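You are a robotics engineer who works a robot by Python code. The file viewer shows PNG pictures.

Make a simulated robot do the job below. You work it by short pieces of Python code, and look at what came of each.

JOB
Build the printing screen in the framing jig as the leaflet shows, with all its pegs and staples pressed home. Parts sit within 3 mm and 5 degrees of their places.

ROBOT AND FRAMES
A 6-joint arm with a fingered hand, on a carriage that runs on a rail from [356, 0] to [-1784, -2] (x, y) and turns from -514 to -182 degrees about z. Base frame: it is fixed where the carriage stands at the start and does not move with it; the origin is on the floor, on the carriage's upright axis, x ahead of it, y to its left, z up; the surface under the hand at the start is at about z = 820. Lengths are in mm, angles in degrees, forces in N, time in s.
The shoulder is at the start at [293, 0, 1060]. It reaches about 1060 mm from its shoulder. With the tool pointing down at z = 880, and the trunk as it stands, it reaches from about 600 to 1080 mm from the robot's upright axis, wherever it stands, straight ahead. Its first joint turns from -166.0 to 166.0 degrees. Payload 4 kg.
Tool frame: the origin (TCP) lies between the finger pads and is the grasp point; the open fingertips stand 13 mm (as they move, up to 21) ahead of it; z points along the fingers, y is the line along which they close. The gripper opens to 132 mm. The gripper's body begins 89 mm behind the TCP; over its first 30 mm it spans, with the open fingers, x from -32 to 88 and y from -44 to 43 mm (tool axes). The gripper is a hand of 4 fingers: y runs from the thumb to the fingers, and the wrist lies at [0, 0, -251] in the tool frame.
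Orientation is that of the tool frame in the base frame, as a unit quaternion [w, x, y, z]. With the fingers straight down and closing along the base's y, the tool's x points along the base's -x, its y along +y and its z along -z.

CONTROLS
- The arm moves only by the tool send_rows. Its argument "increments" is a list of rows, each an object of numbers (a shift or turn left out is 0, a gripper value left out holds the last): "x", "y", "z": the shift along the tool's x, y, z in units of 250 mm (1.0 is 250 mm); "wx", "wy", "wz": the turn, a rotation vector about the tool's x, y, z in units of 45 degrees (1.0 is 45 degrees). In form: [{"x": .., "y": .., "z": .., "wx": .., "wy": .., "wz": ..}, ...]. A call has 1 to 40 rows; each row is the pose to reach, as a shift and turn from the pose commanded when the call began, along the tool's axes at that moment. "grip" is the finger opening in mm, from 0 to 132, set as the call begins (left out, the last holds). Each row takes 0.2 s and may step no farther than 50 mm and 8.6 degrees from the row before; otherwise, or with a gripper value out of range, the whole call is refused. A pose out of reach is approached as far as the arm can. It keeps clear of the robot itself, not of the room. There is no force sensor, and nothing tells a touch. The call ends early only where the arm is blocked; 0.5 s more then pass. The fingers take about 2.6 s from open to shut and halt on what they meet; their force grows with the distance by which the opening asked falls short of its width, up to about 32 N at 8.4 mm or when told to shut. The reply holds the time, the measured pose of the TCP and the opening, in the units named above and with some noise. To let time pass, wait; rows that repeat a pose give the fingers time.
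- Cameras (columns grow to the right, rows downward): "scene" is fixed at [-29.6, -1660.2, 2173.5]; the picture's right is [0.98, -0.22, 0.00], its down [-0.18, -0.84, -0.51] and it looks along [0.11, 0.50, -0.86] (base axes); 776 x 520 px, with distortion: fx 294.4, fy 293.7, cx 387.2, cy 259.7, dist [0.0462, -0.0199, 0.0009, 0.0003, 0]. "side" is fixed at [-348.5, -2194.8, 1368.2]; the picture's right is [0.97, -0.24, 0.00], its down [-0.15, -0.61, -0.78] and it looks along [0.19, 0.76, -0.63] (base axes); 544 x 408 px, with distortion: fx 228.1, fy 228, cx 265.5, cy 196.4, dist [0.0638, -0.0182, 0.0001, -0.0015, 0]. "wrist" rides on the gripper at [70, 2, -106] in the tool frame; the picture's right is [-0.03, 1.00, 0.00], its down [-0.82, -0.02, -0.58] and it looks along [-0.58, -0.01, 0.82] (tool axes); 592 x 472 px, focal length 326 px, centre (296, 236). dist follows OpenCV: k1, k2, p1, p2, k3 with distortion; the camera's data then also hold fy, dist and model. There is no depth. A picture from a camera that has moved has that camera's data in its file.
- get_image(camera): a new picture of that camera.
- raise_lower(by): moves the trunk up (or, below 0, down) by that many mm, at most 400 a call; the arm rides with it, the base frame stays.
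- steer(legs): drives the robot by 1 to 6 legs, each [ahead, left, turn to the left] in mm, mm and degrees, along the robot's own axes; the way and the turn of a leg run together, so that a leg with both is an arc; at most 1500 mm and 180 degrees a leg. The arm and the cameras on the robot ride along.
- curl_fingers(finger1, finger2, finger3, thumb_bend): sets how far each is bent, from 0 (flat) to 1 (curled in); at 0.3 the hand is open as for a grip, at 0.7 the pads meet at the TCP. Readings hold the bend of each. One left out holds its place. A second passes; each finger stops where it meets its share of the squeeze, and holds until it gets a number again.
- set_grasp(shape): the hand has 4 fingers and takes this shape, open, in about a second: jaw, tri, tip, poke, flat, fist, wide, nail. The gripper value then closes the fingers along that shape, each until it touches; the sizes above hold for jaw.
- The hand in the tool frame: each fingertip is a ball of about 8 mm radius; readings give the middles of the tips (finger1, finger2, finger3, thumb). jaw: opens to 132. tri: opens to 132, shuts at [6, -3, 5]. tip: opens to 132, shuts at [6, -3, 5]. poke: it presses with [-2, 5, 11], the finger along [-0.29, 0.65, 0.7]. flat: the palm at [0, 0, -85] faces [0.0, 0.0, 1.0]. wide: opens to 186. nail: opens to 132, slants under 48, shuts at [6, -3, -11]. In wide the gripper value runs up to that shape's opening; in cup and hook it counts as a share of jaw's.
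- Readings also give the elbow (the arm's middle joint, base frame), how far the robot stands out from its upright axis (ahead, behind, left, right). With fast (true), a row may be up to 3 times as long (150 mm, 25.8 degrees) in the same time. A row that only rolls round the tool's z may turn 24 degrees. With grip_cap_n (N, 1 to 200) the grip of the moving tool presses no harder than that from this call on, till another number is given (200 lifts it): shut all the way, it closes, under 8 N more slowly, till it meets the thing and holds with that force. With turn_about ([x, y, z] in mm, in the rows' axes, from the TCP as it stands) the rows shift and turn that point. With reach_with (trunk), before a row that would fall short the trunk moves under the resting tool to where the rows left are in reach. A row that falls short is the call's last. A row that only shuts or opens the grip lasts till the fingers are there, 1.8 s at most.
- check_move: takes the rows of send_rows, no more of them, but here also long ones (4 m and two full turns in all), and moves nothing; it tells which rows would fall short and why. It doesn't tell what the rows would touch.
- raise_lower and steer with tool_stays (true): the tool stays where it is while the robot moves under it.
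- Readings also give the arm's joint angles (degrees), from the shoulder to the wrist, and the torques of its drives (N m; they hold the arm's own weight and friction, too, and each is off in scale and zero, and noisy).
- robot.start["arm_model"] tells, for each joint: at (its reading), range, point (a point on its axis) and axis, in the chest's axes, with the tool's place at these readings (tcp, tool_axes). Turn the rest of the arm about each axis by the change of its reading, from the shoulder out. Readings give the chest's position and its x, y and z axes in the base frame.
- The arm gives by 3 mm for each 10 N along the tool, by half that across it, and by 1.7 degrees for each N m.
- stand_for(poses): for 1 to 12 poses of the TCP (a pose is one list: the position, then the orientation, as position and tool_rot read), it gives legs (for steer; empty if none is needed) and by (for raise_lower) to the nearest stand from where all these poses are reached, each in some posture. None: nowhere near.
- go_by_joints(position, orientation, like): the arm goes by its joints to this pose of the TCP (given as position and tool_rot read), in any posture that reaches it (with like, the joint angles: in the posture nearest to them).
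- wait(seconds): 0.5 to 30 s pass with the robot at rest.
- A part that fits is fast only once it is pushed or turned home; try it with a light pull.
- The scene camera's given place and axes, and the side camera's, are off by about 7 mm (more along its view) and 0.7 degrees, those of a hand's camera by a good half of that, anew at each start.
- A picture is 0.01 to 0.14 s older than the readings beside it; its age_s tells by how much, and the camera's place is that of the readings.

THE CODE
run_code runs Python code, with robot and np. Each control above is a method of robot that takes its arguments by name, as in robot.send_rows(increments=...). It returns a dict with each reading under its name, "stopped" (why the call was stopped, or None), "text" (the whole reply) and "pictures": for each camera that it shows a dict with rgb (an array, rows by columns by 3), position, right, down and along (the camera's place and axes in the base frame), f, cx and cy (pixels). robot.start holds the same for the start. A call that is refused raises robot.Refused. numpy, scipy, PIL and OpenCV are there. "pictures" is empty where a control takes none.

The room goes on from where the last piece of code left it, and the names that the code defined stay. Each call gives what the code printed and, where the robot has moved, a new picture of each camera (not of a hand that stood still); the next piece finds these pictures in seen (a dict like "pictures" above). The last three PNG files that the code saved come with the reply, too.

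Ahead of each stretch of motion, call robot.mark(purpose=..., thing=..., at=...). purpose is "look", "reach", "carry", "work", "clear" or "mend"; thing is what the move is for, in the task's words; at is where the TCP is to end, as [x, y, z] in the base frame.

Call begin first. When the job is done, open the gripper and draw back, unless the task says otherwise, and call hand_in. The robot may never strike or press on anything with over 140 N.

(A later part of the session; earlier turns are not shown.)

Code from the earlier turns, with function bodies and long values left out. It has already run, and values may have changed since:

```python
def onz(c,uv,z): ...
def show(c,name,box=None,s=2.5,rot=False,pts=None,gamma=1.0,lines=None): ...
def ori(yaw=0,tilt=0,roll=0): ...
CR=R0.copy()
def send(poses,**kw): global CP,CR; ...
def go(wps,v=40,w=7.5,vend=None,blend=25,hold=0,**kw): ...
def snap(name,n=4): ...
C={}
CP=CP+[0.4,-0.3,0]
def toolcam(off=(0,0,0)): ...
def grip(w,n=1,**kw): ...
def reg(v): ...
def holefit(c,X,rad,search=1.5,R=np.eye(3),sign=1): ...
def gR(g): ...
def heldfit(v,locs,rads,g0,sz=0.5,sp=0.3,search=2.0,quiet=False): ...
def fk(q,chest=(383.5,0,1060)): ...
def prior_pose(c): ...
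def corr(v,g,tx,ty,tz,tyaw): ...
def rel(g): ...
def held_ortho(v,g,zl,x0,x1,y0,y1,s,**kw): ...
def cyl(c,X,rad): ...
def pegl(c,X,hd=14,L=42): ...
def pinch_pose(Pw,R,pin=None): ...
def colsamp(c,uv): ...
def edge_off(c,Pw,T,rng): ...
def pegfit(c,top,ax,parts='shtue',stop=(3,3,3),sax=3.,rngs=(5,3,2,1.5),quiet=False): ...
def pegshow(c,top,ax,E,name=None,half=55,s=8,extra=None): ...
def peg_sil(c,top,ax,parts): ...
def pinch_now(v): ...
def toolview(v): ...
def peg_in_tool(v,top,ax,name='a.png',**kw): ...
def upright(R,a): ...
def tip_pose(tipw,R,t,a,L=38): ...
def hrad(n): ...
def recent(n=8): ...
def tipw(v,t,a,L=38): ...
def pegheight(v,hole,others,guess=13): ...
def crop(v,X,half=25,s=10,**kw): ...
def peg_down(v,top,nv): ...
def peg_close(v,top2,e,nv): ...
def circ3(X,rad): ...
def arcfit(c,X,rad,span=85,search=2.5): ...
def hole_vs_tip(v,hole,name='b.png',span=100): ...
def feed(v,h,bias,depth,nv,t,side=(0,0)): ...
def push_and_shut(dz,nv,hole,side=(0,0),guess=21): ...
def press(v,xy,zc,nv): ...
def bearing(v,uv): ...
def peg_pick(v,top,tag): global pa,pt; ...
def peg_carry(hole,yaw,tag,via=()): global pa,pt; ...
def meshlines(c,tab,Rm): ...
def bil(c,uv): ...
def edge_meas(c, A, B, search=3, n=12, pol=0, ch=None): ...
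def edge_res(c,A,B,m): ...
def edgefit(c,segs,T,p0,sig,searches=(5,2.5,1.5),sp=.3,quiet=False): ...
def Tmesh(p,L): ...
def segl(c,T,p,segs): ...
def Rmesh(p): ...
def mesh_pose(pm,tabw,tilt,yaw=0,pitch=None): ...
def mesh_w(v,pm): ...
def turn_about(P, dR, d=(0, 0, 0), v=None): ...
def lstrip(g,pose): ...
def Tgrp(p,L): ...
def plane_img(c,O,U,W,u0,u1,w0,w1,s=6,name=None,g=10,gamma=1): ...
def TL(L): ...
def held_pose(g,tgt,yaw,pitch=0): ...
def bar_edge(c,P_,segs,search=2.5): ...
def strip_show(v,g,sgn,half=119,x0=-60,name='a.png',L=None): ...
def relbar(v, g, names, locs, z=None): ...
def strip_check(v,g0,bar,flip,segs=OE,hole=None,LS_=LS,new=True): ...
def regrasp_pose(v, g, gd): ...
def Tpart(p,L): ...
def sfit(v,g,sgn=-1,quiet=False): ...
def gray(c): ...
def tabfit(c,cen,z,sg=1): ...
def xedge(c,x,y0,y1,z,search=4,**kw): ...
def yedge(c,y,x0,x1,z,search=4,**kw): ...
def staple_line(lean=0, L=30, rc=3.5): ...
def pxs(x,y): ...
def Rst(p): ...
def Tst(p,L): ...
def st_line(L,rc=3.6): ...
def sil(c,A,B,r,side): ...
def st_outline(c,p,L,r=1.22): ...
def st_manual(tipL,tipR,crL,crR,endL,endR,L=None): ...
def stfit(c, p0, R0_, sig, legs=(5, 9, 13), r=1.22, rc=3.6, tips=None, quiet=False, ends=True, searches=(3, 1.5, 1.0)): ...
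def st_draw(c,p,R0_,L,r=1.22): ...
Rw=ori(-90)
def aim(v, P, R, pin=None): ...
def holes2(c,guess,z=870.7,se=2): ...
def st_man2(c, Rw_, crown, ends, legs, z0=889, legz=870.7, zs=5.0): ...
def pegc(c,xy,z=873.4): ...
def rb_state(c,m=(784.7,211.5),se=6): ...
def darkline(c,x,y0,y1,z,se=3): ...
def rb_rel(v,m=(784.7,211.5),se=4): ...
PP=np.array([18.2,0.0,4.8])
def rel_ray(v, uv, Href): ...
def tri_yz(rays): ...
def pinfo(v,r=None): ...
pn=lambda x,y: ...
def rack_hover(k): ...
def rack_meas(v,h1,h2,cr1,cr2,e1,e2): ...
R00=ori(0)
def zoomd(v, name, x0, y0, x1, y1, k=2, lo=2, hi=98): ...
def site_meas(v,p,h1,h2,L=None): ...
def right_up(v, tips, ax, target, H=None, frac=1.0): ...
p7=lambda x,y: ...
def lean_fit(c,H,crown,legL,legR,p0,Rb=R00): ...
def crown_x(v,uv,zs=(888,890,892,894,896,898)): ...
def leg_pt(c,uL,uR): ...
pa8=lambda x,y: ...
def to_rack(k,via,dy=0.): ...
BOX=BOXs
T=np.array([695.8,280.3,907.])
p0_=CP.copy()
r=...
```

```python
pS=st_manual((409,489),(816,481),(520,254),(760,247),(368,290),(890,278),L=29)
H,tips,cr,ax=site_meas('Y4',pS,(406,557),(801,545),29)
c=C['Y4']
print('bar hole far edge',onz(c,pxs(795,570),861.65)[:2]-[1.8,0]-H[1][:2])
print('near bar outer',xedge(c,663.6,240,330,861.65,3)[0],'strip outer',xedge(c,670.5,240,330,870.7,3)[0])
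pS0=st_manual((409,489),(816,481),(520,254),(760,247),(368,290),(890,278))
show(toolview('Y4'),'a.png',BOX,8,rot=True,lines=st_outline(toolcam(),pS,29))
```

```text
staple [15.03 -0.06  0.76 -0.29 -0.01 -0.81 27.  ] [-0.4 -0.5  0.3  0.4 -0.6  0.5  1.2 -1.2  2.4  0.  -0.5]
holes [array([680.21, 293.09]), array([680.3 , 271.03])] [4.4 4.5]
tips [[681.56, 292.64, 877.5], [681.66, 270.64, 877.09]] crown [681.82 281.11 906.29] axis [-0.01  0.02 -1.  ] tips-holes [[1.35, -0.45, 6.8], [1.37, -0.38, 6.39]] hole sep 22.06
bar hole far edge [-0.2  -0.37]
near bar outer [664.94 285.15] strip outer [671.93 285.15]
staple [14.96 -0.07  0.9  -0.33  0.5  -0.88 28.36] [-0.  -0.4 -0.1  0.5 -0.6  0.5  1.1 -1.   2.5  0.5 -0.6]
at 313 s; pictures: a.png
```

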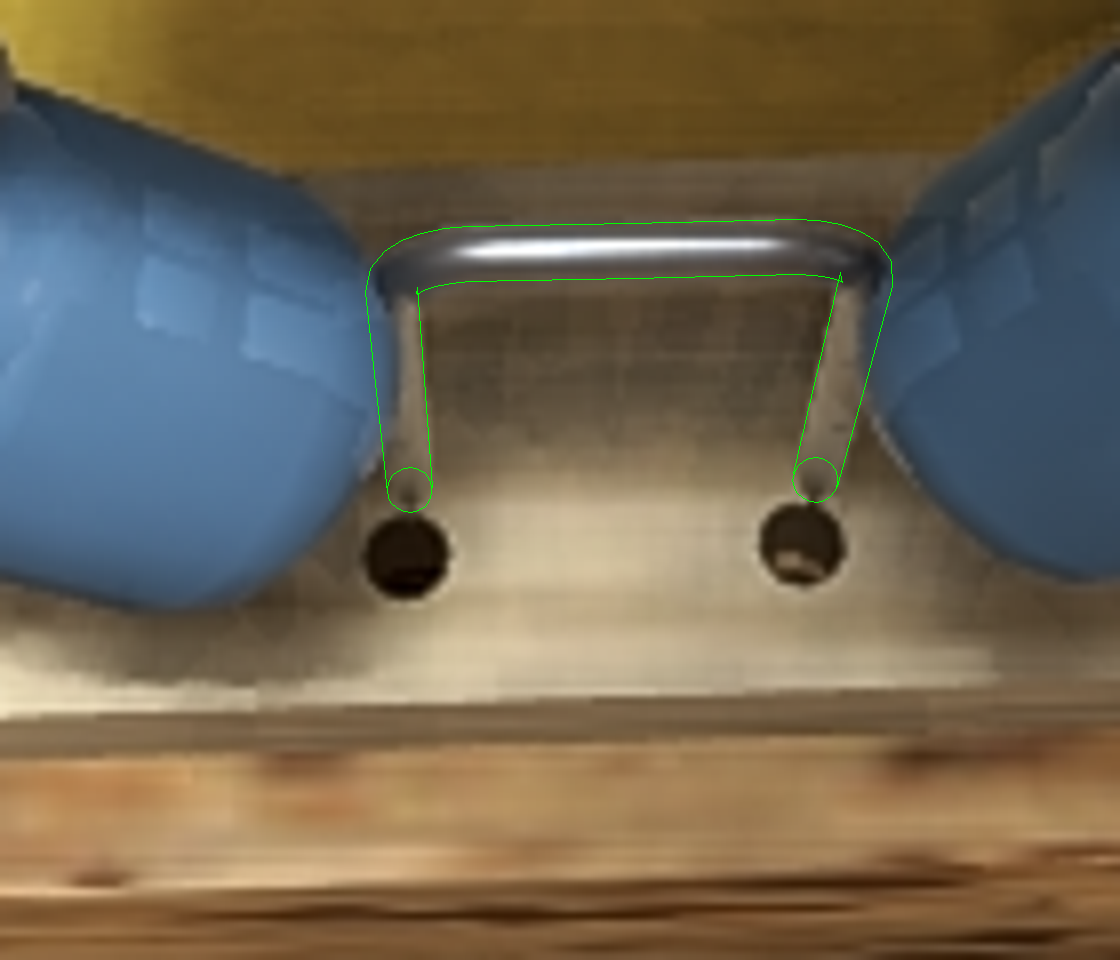

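```python
T,R_=right_up('Y4',tips,ax,H.mean(0)+[-0.3,-0.1,3.0],H); print(T)
r=go([(T,R_)],v=3,w=2,vend=2,hold=1)
snap('Y5',12);reg('Y5'); print(r['fingertips'])
zoomd('Y5','a.png',330,200,930,660)
```

```text
turn [-1.04 -0.42 -0.04]
[693.92 281.15 903.52]
t 314.4 cmd [693.92 281.15 903.52] meas-cmd [ 0.18 -1.05 -1.62] rot [ 0.24  0.07 -0.08] grip 19.8 stopped None
  joints [-42.6, 19.4, 0.0, 127.1, -1.1, 33.8, -46.4] torq [0.14, -17.43, -1.27, -6.33, -0.14, 0.09, -0.06]
Y5 cam in cmd tool [  68.54    1.86 -107.53] [-0.24  0.24  0.  ]
[[18.1, 18.1, 4.6], [-18.1, 15.8, 5.4], [-17.3, -15.0, 4.8], [17.2, -18.3, 4.6]]
at 314 s; pictures: scene, wrist, side, a.png
```

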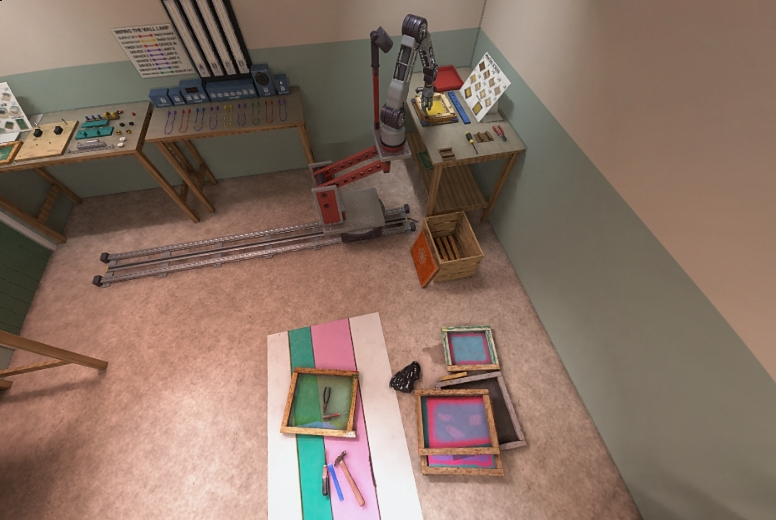

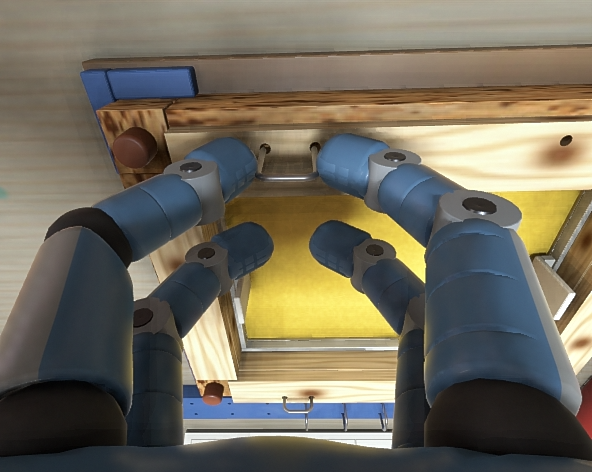

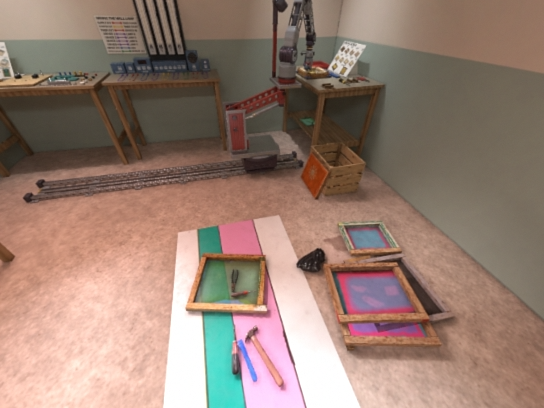

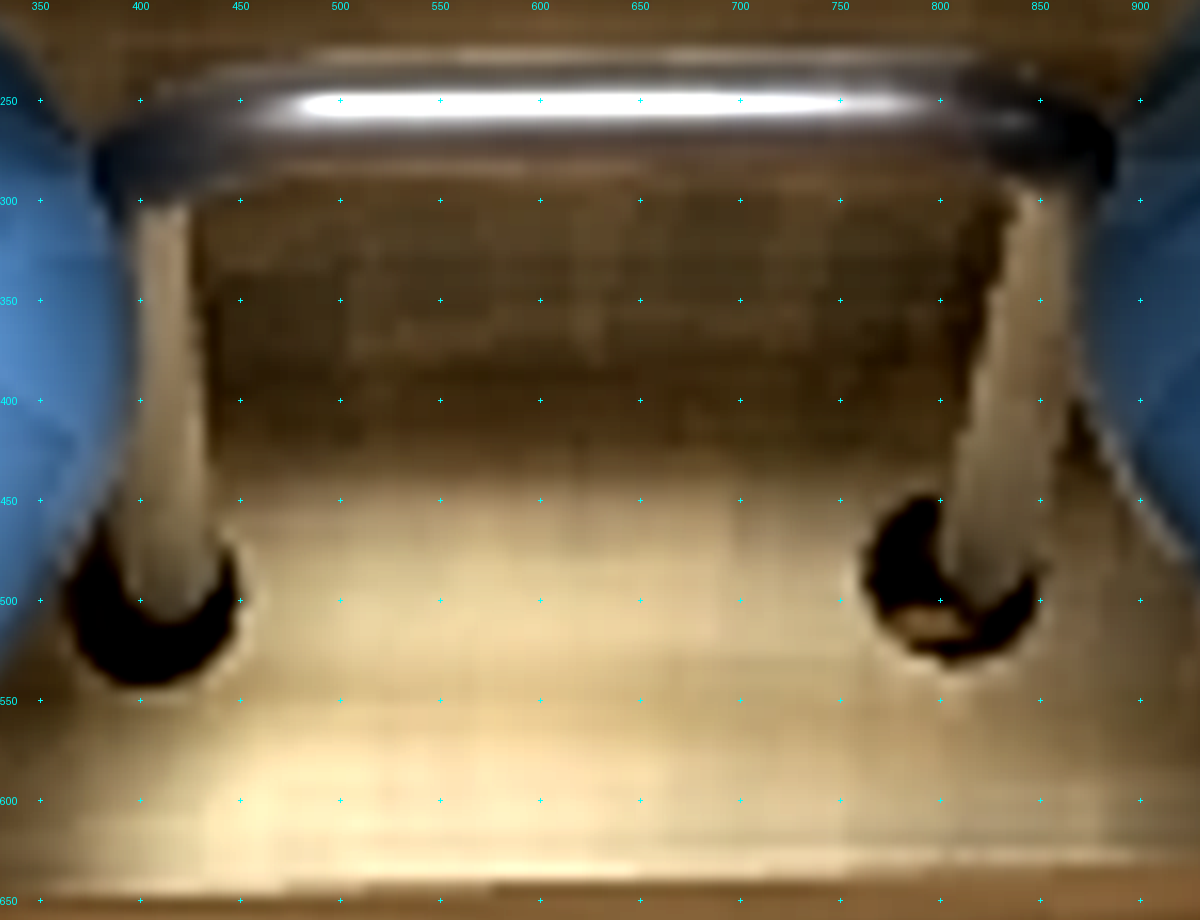

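```python
pS=st_manual((413,489),(824,481),(520,257),(760,252),(370,292),(895,282),L=29)
H,tips,cr,ax=site_meas('Y5',pS,(406,500),(805,488),29)
```

```text
staple [15.5  -0.16  0.19  0.06 -0.48 -0.41 27.  ] [-0.9 -0.1  0.9  0.1 -0.2  0.1  1.3 -1.3  1.8  0.  -0.3]
holes [array([680.09, 292.15]), array([680.2 , 270.08])] [2.9 3.1]
tips [[679.31, 291.6, 874.21], [679.26, 269.6, 874.35]] crown [678.92 280.78 903.28] axis [ 0.01 -0.01 -1.  ] tips-holes [[-0.79, -0.55, 3.51], [-0.95, -0.48, 3.65]] hole sep 22.07
at 314 s; pictures: none, as the robot has not moved
```

```python
d=np.array([0.4,0.5,0])
r=go([(CP+d+[0,0,-1.5],CR),(CP+d+[0,0,-7.5],CR)],v=2,blend=0.5,vend=1.5,hold=1)
snap('Y6',8);reg('Y6'); print(r['fingertips'],C['Y6']['tp']-C['Y5']['tp'])
zoomd('Y6','a.png',330,100,930,560)
```

```text
t 315.9 cmd [694.32 281.65 896.02] meas-cmd [-0.02  1.45  0.58] rot [ 0.36  0.07 -0.08] grip 19.1 stopped None
  joints [-42.7, 20.3, 0.0, 127.2, -1.1, 32.8, -46.3] torq [0.23, -16.53, -1.23, -5.8, -0.19, -0.01, -0.02]
Y6 cam in cmd tool [  69.95    2.66 -107.16] [-0.42  0.29  0.03]
[[18.1, 18.1, 4.6], [-18.7, 14.7, 4.5], [-17.3, -15.0, 4.8], [17.2, -18.7, 6.1]] [-0.23  1.87 -6.72]
at 316 s; pictures: scene, wrist, side, a.png
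```

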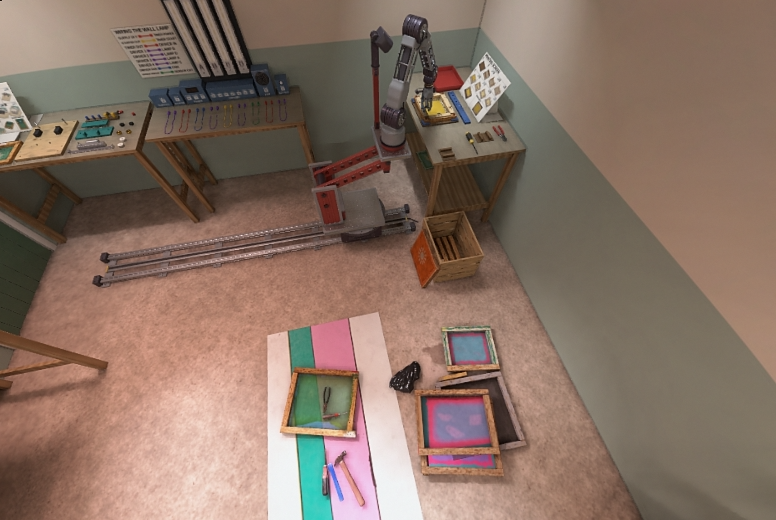

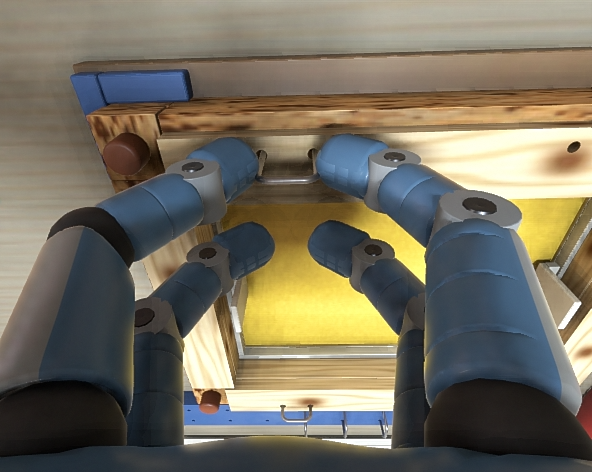

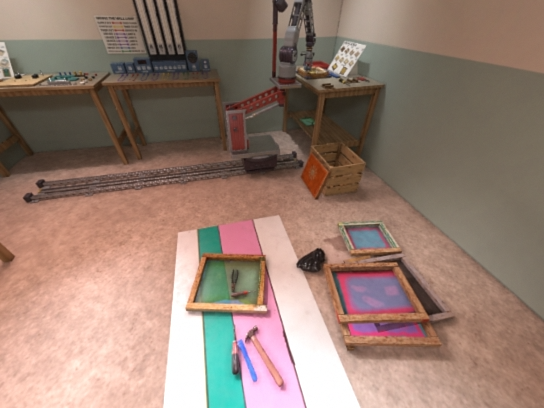

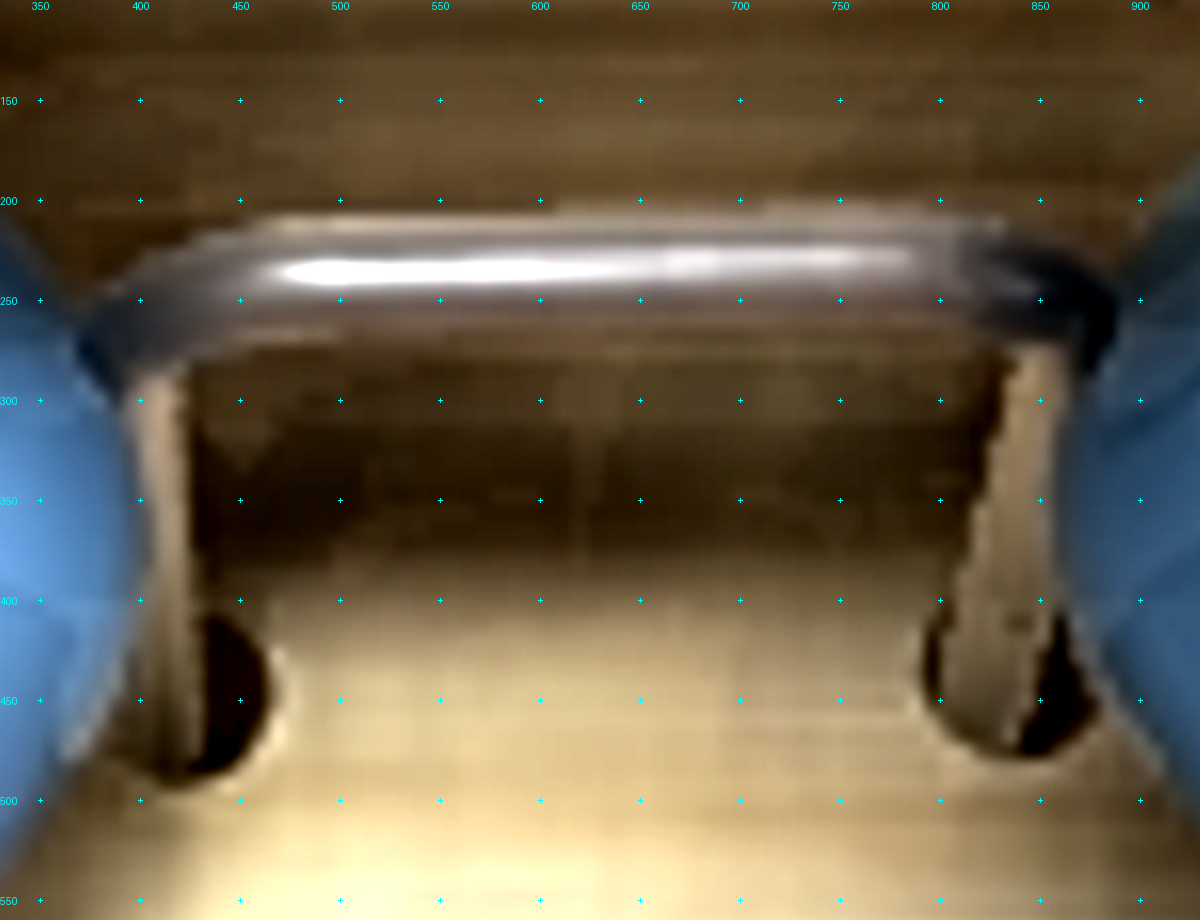

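```python
robot.mark(purpose='clear',thing='third staple',at=[694.3,281.6,917])
r=grip(32,1)
snap('Y7',8);reg('Y7')
zoomd('Y7','a.png',330,60,930,560)
```

```text
t 317.1 cmd [694.32 281.65 896.02] meas-cmd [-0.02  1.45  0.08] rot [ 0.36  0.07 -0.08] grip 29.7 stopped None
  joints [-42.7, 20.3, 0.0, 127.2, -1.1, 32.8, -46.2] torq [0.36, -17.3, -0.96, -6.03, -0.21, 0.05, 0.03]
  tips [[17.5, 24.3, 4.7], [-18.0, 23.4, 4.8], [-18.8, -23.3, 5.6], [17.5, -23.9, 5.5]] [0.6, 0.61, 0.61, 0.61]
Y7 cam in cmd tool [  69.95    2.77 -106.66] [-0.41  0.26  0.03]
at 317 s; pictures: scene, wrist, side, a.png
```

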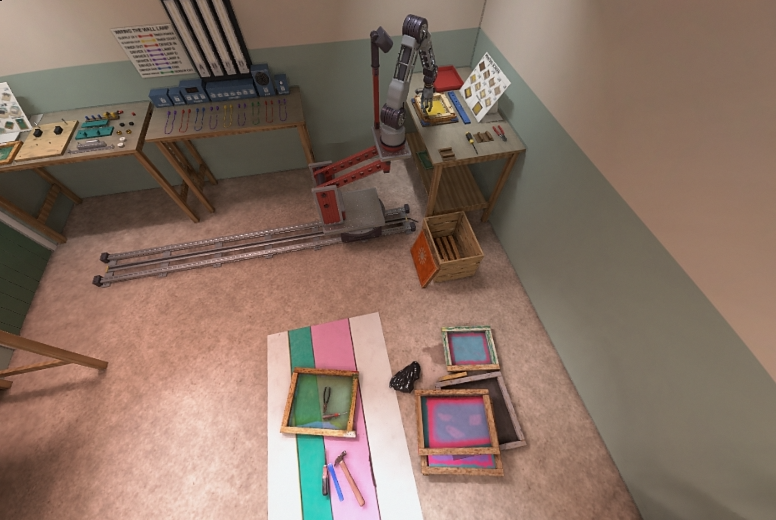

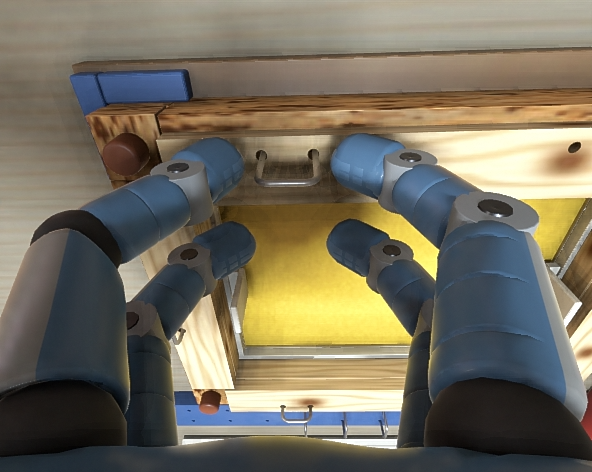

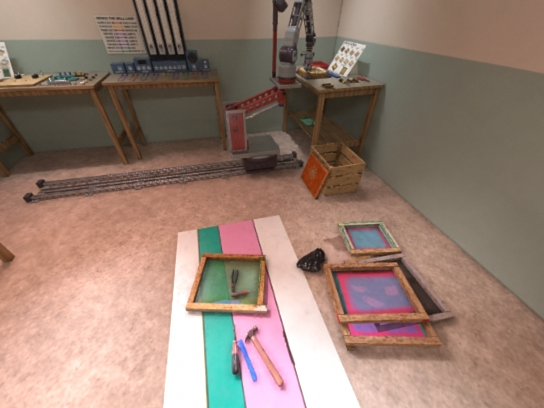

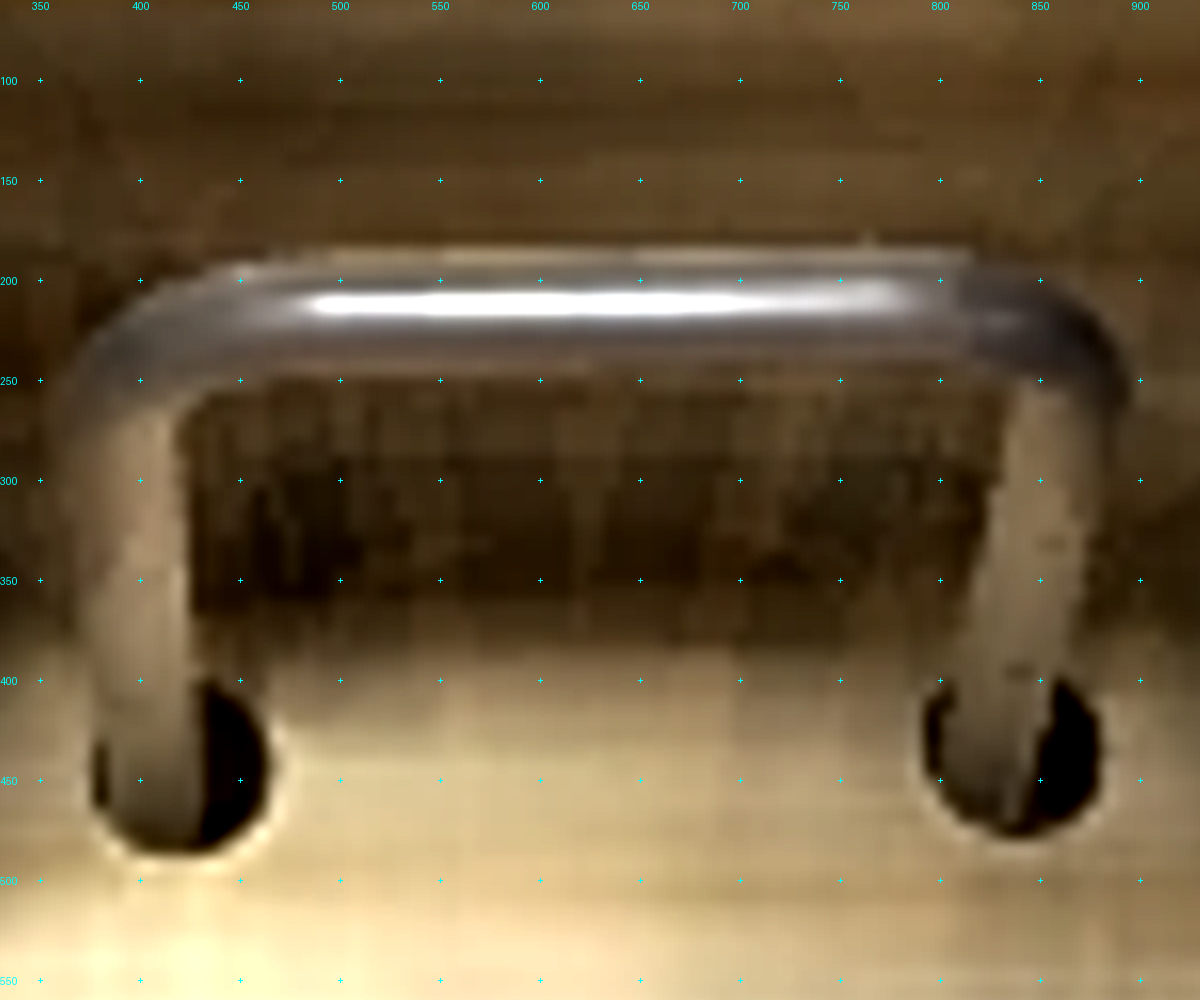

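```python
c=C['Y7']
def stand_meas(v,h1,h2,cr,e1,e2,l1,l2,z0=897.):
    c=C[v]; H=np.array([onz(c,pxs(*h),870.7) for h in (h1,h2)])
    print('holes',H[:,:2].round(2).tolist(),'sep %.2f'%np.linalg.norm(H[0]-H[1]))
    for z in (z0-2,z0-1,z0,z0+1,z0+2):
        K=onz(c,pxs(*cr),z); E=np.array([onz(c,pxs(*u),z-3.6) for u in (e1,e2)])
        print(z,'crown-holes',(K-H.mean(0))[:2].round(2),'ends mid',(E.mean(0)-H.mean(0))[:2].round(2),'w %.2f'%np.linalg.norm(E[0]-E[1]))
    print('legs at holes - holes',(np.array([onz(c,pxs(*l),870.7) for l in (l1,l2)])-H)[:,:2].round(2).tolist()); return H
H=stand_meas('Y7',(420,442),(835,434),(626,214),(358,258),(896,250),(405,442),(825,434))
print(c['tp'],c['tp']-CP)
```

```text
holes [[680.32, 293.19], [680.27, 271.12]] sep 22.08
895.0 crown-holes [1.01 0.83] ends mid [0.74 0.65] w 25.24
896.0 crown-holes [0.52 0.88] ends mid [0.26 0.71] w 25.01
897.0 crown-holes [0.02 0.94] ends mid [-0.22  0.76] w 24.79
898.0 crown-holes [-0.48  0.99] ends mid [-0.7   0.81] w 24.56
899.0 crown-holes [-0.98  1.04] ends mid [-1.18  0.86] w 24.34
legs at holes - holes [[0.02, 0.8], [0.01, 0.53]]
[694.19 282.84 896.45] [-0.13  1.2   0.43]
at 317 s; pictures: none, as the robot has not moved
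```

```python
r=go([(CP+[0,0,9],CR),(np.array([698.3,281.3,917.]),R00)],v=7,w=2,blend=3,vend=3)
snap('Y8',8);reg('Y8')
zoomd('Y8','a.png',330,280,930,780); print(C['Y8']['tp'],C['Y8']['tp']-CP)
```

```text
t 318.4 cmd [698.3 281.3 917. ] meas-cmd [-0.1  2.1  0.5] rot [0.   0.11 0.  ] grip 30.0 stopped None
  joints [-42.0, 18.2, 0.0, 126.0, 0.2, 35.9, -48.1] torq [0.02, -16.85, -1.3, -6.7, -0.21, 0.1, 0.03]
Y8 cam in cmd tool [  68.2    3.2 -106.5] [ 0.14  0.14 -0.  ]
[698.69 282.97 917.41] [0.39 1.67 0.41]
at 318 s; pictures: scene, wrist, side, a.png
```

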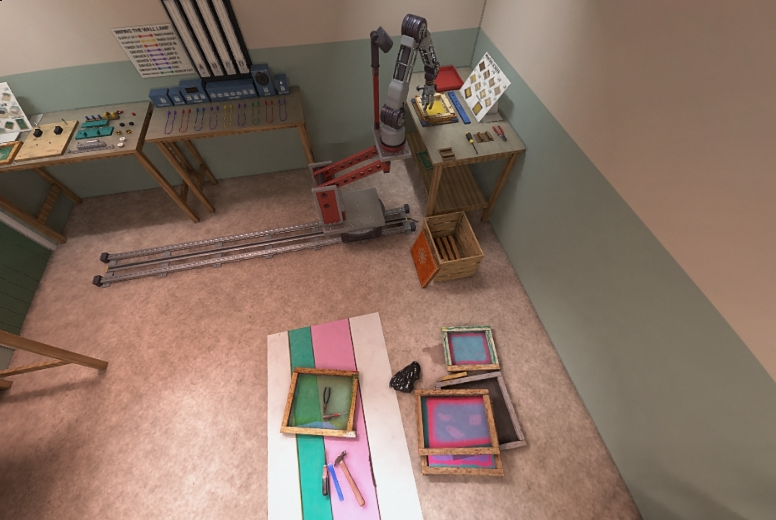

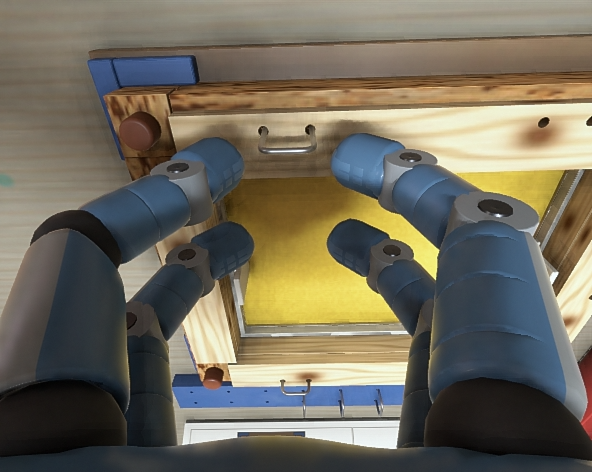

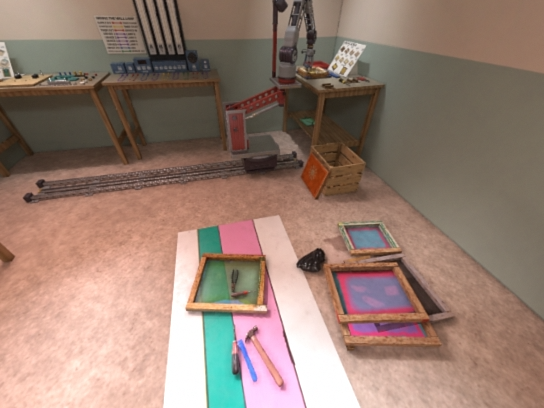

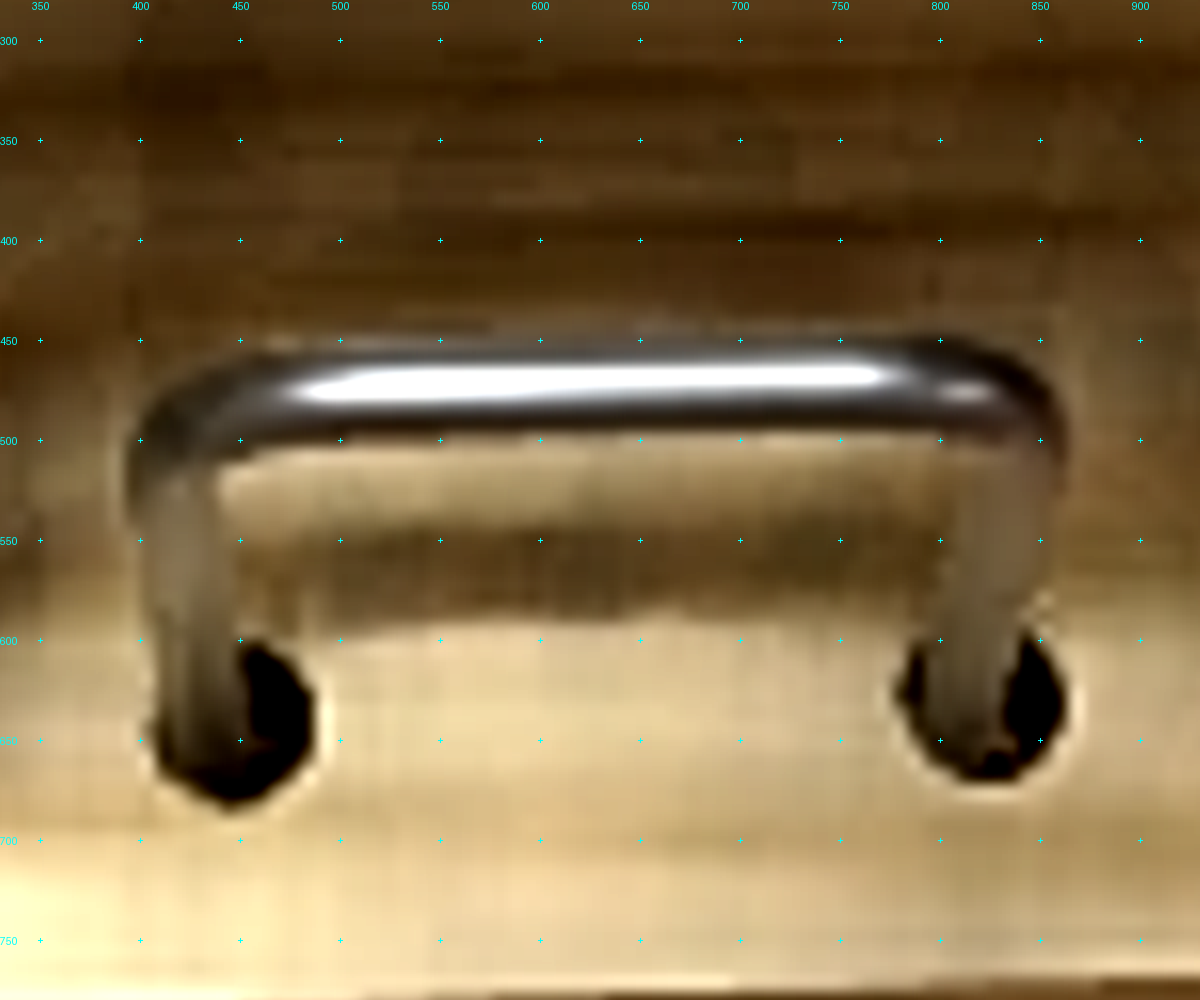

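```python
H=stand_meas('Y8',(447,640),(821,630),(628,472),(393,512),(864,505),(432,640),(810,630))
c=C['Y8']; print('press point - holes',(c['tp']+c['tR']@PP-H.mean(0)))
```

```text
holes [[680.77, 292.87], [680.81, 270.83]] sep 22.03
895.0 crown-holes [0.74 0.87] ends mid [0.13 0.78] w 24.70
896.0 crown-holes [0.37 0.91] ends mid [-0.24  0.82] w 24.52
897.0 crown-holes [-0.01  0.95] ends mid [-0.6   0.86] w 24.33
898.0 crown-holes [-0.39  0.98] ends mid [-0.96  0.89] w 24.14
899.0 crown-holes [-0.77  1.02] ends mid [-1.33  0.93] w 23.96
legs at holes - holes [[0.02, 0.88], [0.02, 0.65]]
press point - holes [-0.31  1.11 41.96]
at 318 s; pictures: none, as the robot has not moved
```

```python
robot.mark(purpose='work',thing='third staple (press it home in the near long strip)',at=[698.4,280.8,883])
r=send([(CP+[0.1,-0.2,0],CR)]*7,grip=0,grip_cap_n=200); print(r['fingertips'])
r=go([(CP+[0,0,-5],CR),(CP+[0,-0.5,-14],CR)],v=2,blend=1,vend=2,hold=1)
snap('Y9',6);reg('Y9'); pinfo('Y9'); print(C['Y9']['tp'])
show(C['Y9'],'a.png',(186,60,406,260),5,rot=True)
```

```text
t 320.8 cmd [698.4 281.1 917. ] meas-cmd [-0.3  2.1  0.6] rot [0.   0.11 0.  ] grip 0.0 stopped None
  joints [-42.0, 18.2, 0.0, 126.0, 0.2, 35.9, -48.1] torq [0.2, -16.79, -0.94, -6.89, -0.12, 0.03, 0.02]
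[[18.5, 5.9, 4.4], [-17.8, 3.4, 4.9], [-18.5, -6.4, 4.3], [17.8, -1.8, 4.5]]
t 323.0 cmd [698.4 280.6 903. ] meas-cmd [-0.2  1.7  1.4] rot [0.11 0.23 0.  ] grip 0.0 stopped None
  joints [-41.8, 19.6, 0.0, 126.5, 0.5, 34.1, -48.5] torq [-0.19, -13.96, -1.38, -5.15, -0.24, 0.05, 0.05]
Y9 cam in cmd tool [  70.     4.4 -108.5] [-0.06  0.32  0.22]
Y9 tcp over strip 34.1 dev z 1.8 tips [[18.5, 5.9, 4.4], [18.8, -2.5, 3.8]] crown top over strip ~ 21.3
[698.06 282.49 904.85]
at 323 s; pictures: scene, wrist, side, a.png
```

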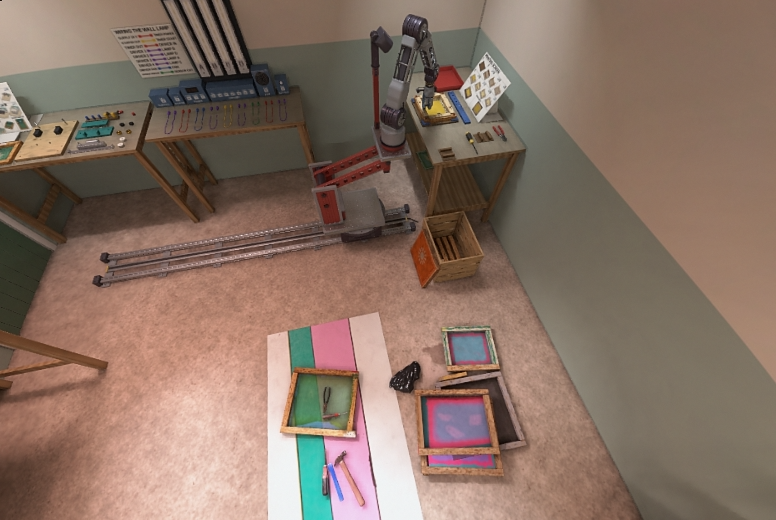

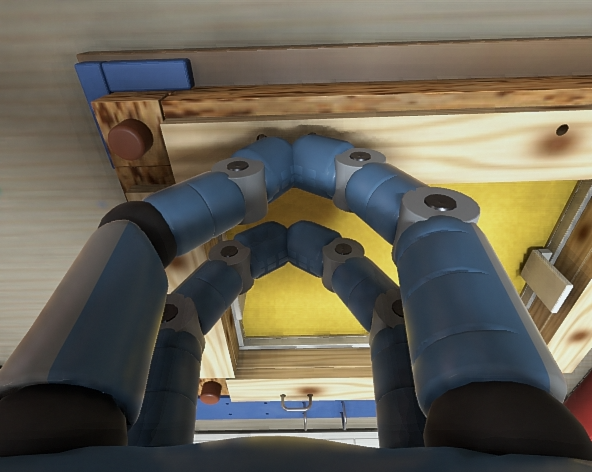

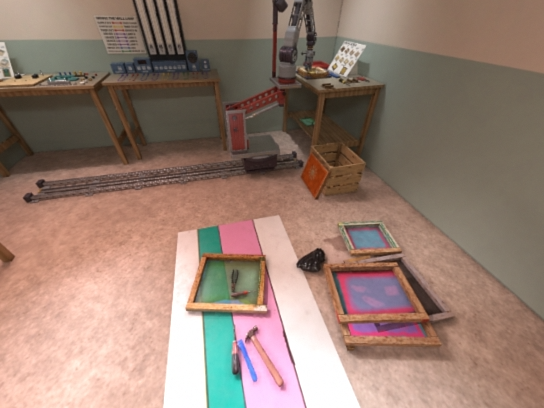

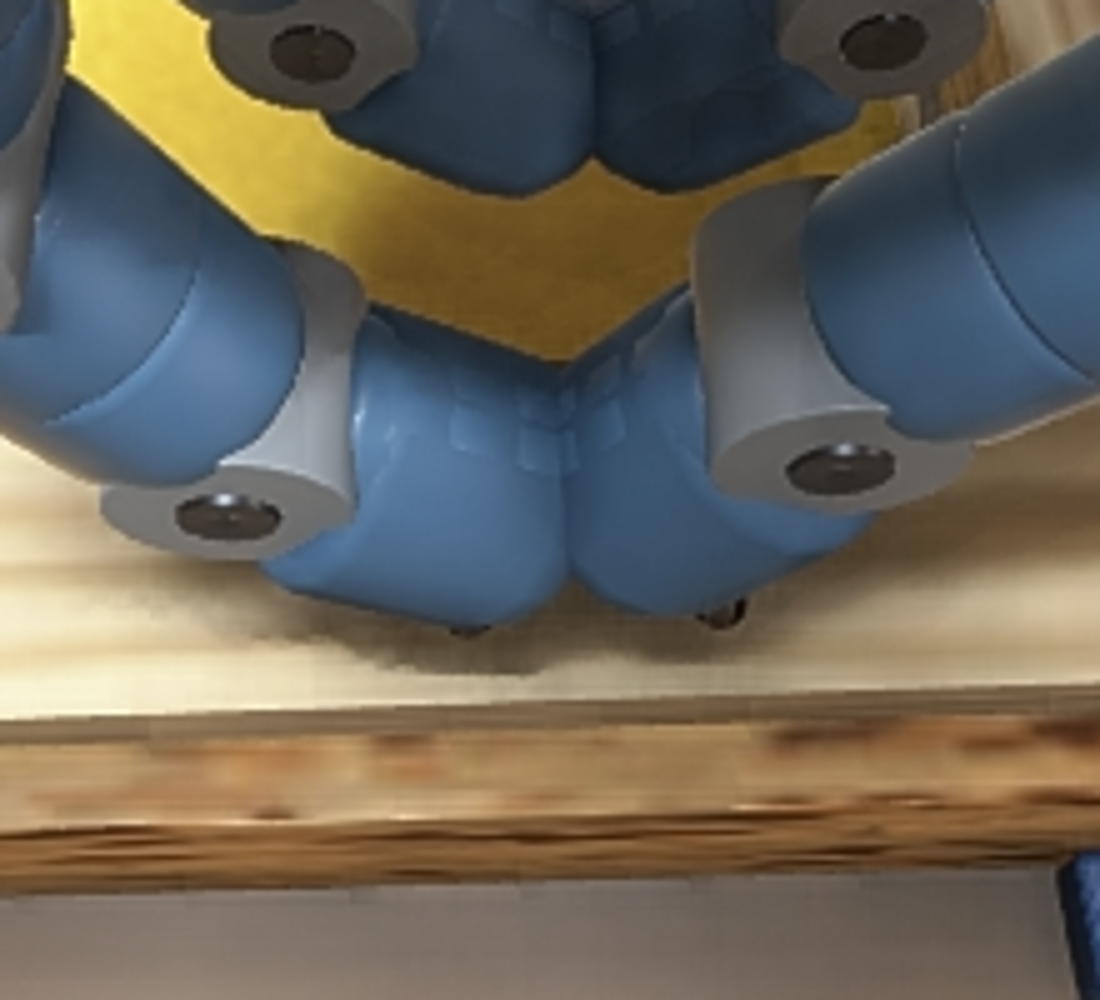

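```python
r=go([(np.r_[CP[:2],883.],CR)],v=3,vend=2,hold=1)
snap('Y10',6);reg('Y10'); pinfo('Y10'); print(C['Y10']['tp'])
c=C['Y10'];print('near bar outer',xedge(c,664.5,240,330,861.65,3)[0],'strip outer',xedge(c,671.5,240,330,870.7,3)[0])
```

```text
t 324.7 cmd [698.4 280.6 883. ] meas-cmd [ 0.1  0.4 12.9] rot [ 0.23  0.92 -0.11] grip 0.0 stopped None
  joints [-41.5, 20.8, 0.0, 126.5, 1.3, 33.3, -49.6] torq [-0.95, -4.08, -0.94, 1.07, 0.16, -0.55, 0.01]
Y10 cam in cmd tool [  67.5    2.  -120.5] [-0.15  0.93  0.03]
Y10 tcp over strip 25.3 dev z 13.0 tips [[17.8, 6.0, 4.5], [18.8, -2.5, 3.8]] crown top over strip ~ 12.5
[698.42 281.41 896.01]
near bar outer [664.33 285.17] strip outer [671.56 285.17]
at 325 s; pictures: scene, wrist, side
```

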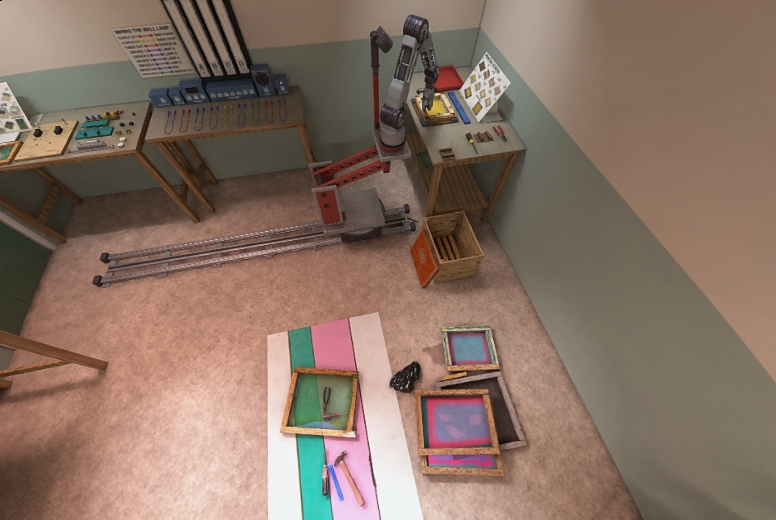

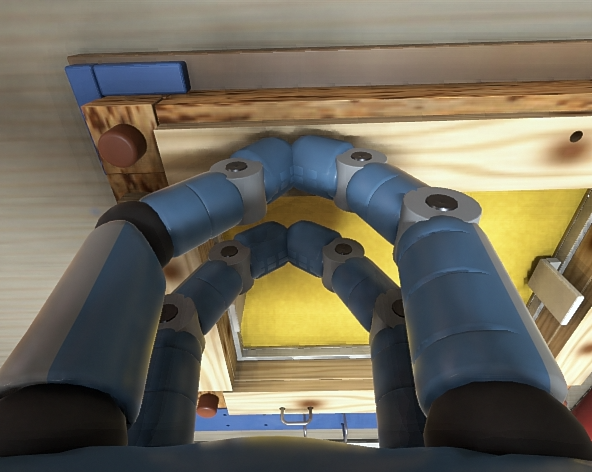

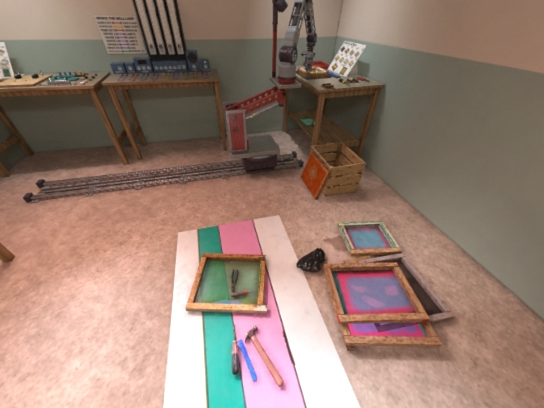

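```python
robot.mark(purpose='clear',thing='third staple',at=[698.4,280.6,906])
r=go([(np.r_[CP[:2],906.],R00)],v=12,vend=12)
def to_rack(k,via,dy=0.5,x=980.0):
    T=np.array([x,166+40*(k-1)-19.15+dy,852.4])
    robot.mark(purpose='reach',thing=['','first','second','third','fourth','fifth','sixth'][k]+' staple',at=list(T))
    return go(via+[(T+[0,0,38],Rw),(T,Rw)],v=34,w=7.5,blend=12,vend=3,hold=1,grip=33)
r=to_rack(4,[(np.array([712,280,915.]),ori(-4)),(np.array([966,268,915.]),ori(-86))])
snap('Z1',6);reg('Z1'); print(r['fingertips'])
show(C['Z1'],'a.png',BOX,8,rot=True)
```

```text
t 325.5 cmd [698.4 280.6 906. ] meas-cmd [-0.7  2.3  1. ] rot [-0.11  0.23  0.  ] grip 0.0 stopped None
  joints [-41.9, 19.4, 0.0, 126.5, 0.2, 34.3, -48.2] torq [0.05, -17.23, -1.32, -6.17, -0.27, -0.02, 0.02]
t 329.2 cmd [980.   267.35 852.4 ] meas-cmd [0.1  0.75 0.7 ] rot [0.41 0.08 0.16] grip 33.0 stopped None
  joints [-24.1, 47.5, 0.0, 82.8, 0.3, 49.5, 23.8] torq [-0.04, -28.96, -1.27, -7.76, -0.18, -0.09, -0.03]
Z1 cam in cmd tool [  69.95    1.3  -105.7 ] [-0.03  0.21 -0.12]
[[18.3, 23.7, 5.4], [-18.0, 23.8, 4.7], [-17.3, -24.0, 4.6], [18.4, -24.4, 4.9]]
at 329 s; pictures: scene, wrist, side, a.png
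```

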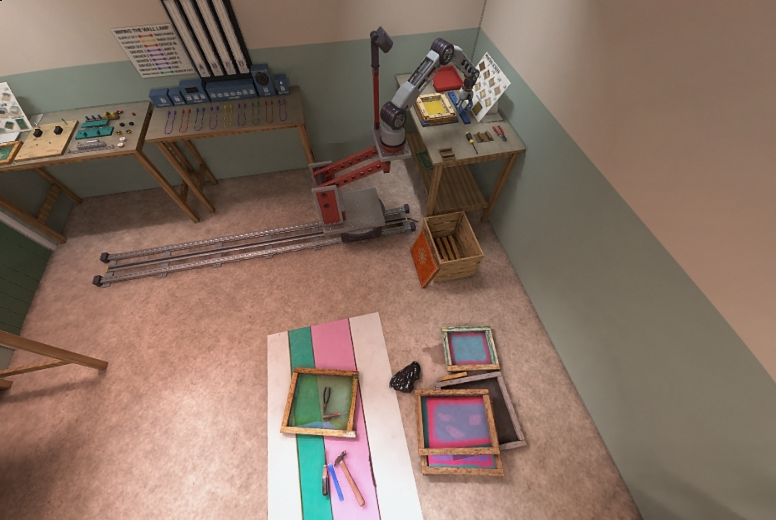

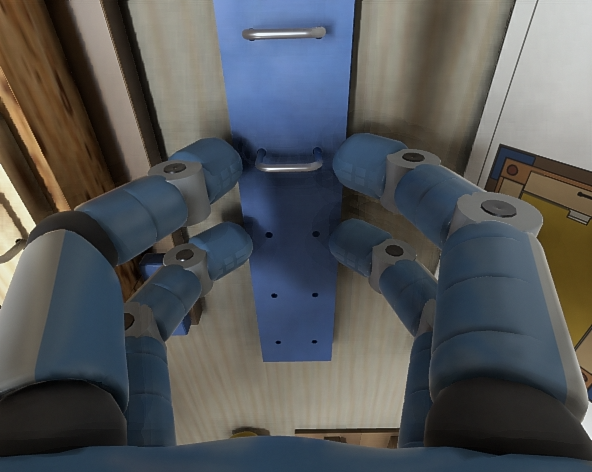

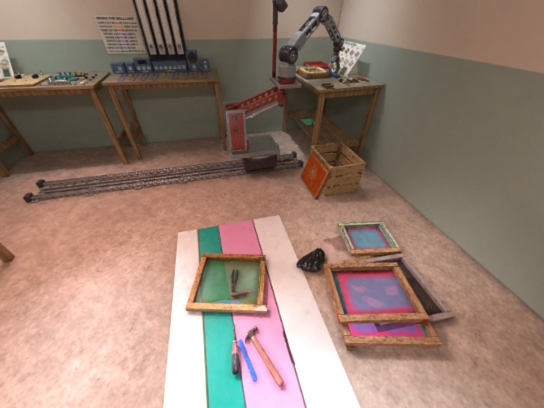

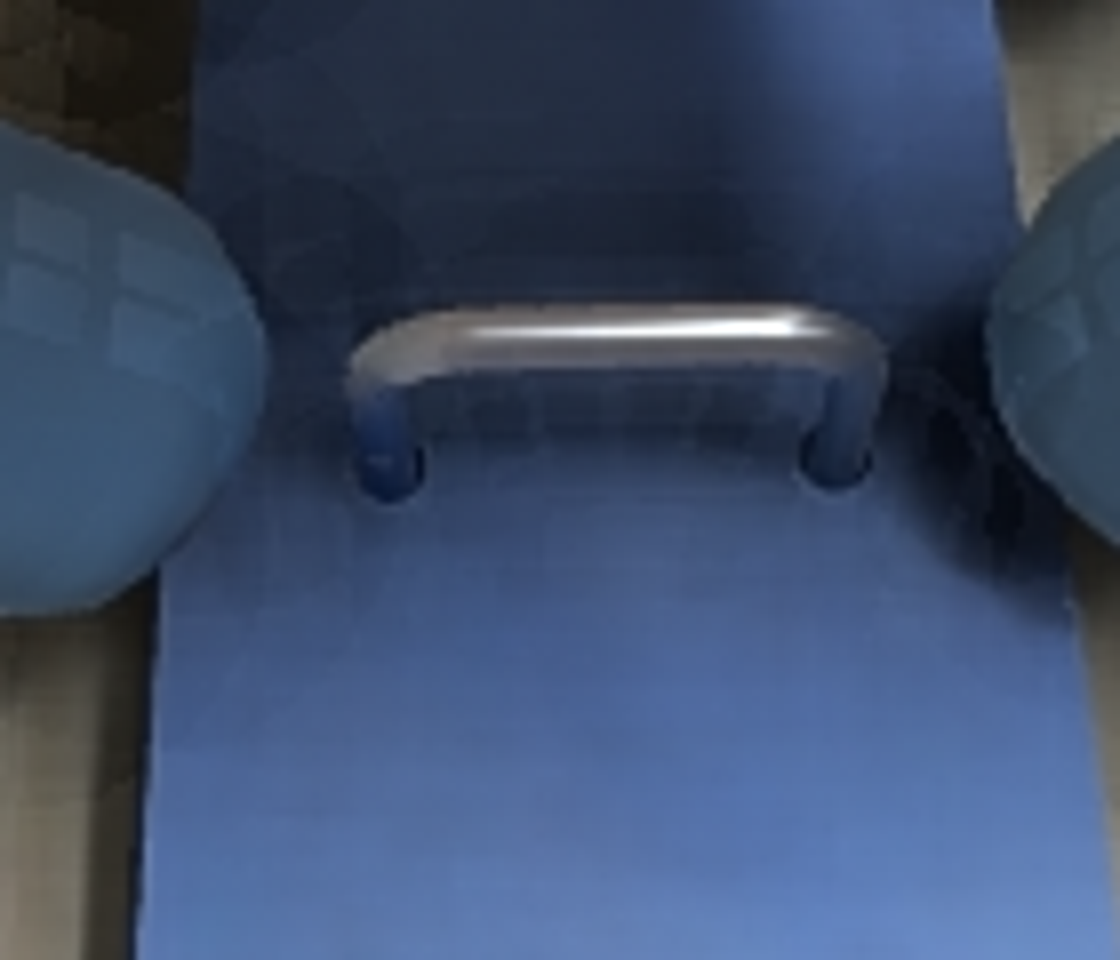

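```python
r=send([(CP+[0.2,0.75,0],CR)]*2)
snap('Z2',6);reg('Z2')
show(C['Z2'],'a.png',BOX,8,rot=True)
```

```text
t 329.6 cmd [980.2 268.1 852.4] meas-cmd [ 0.8  0.8 -0. ] rot [ 0.41 -0.08  0.16] grip 33.0 stopped None
  joints [-24.2, 47.5, 0.0, 82.7, 0.3, 49.6, 23.9] torq [0.15, -28.56, -1.41, -8.06, -0.21, 0.05, 0.05]
Z2 cam in cmd tool [  70.7    0.5 -106.8] [-0.01  0.24 -0.07]
at 330 s; pictures: scene, wrist, side, a.png
```

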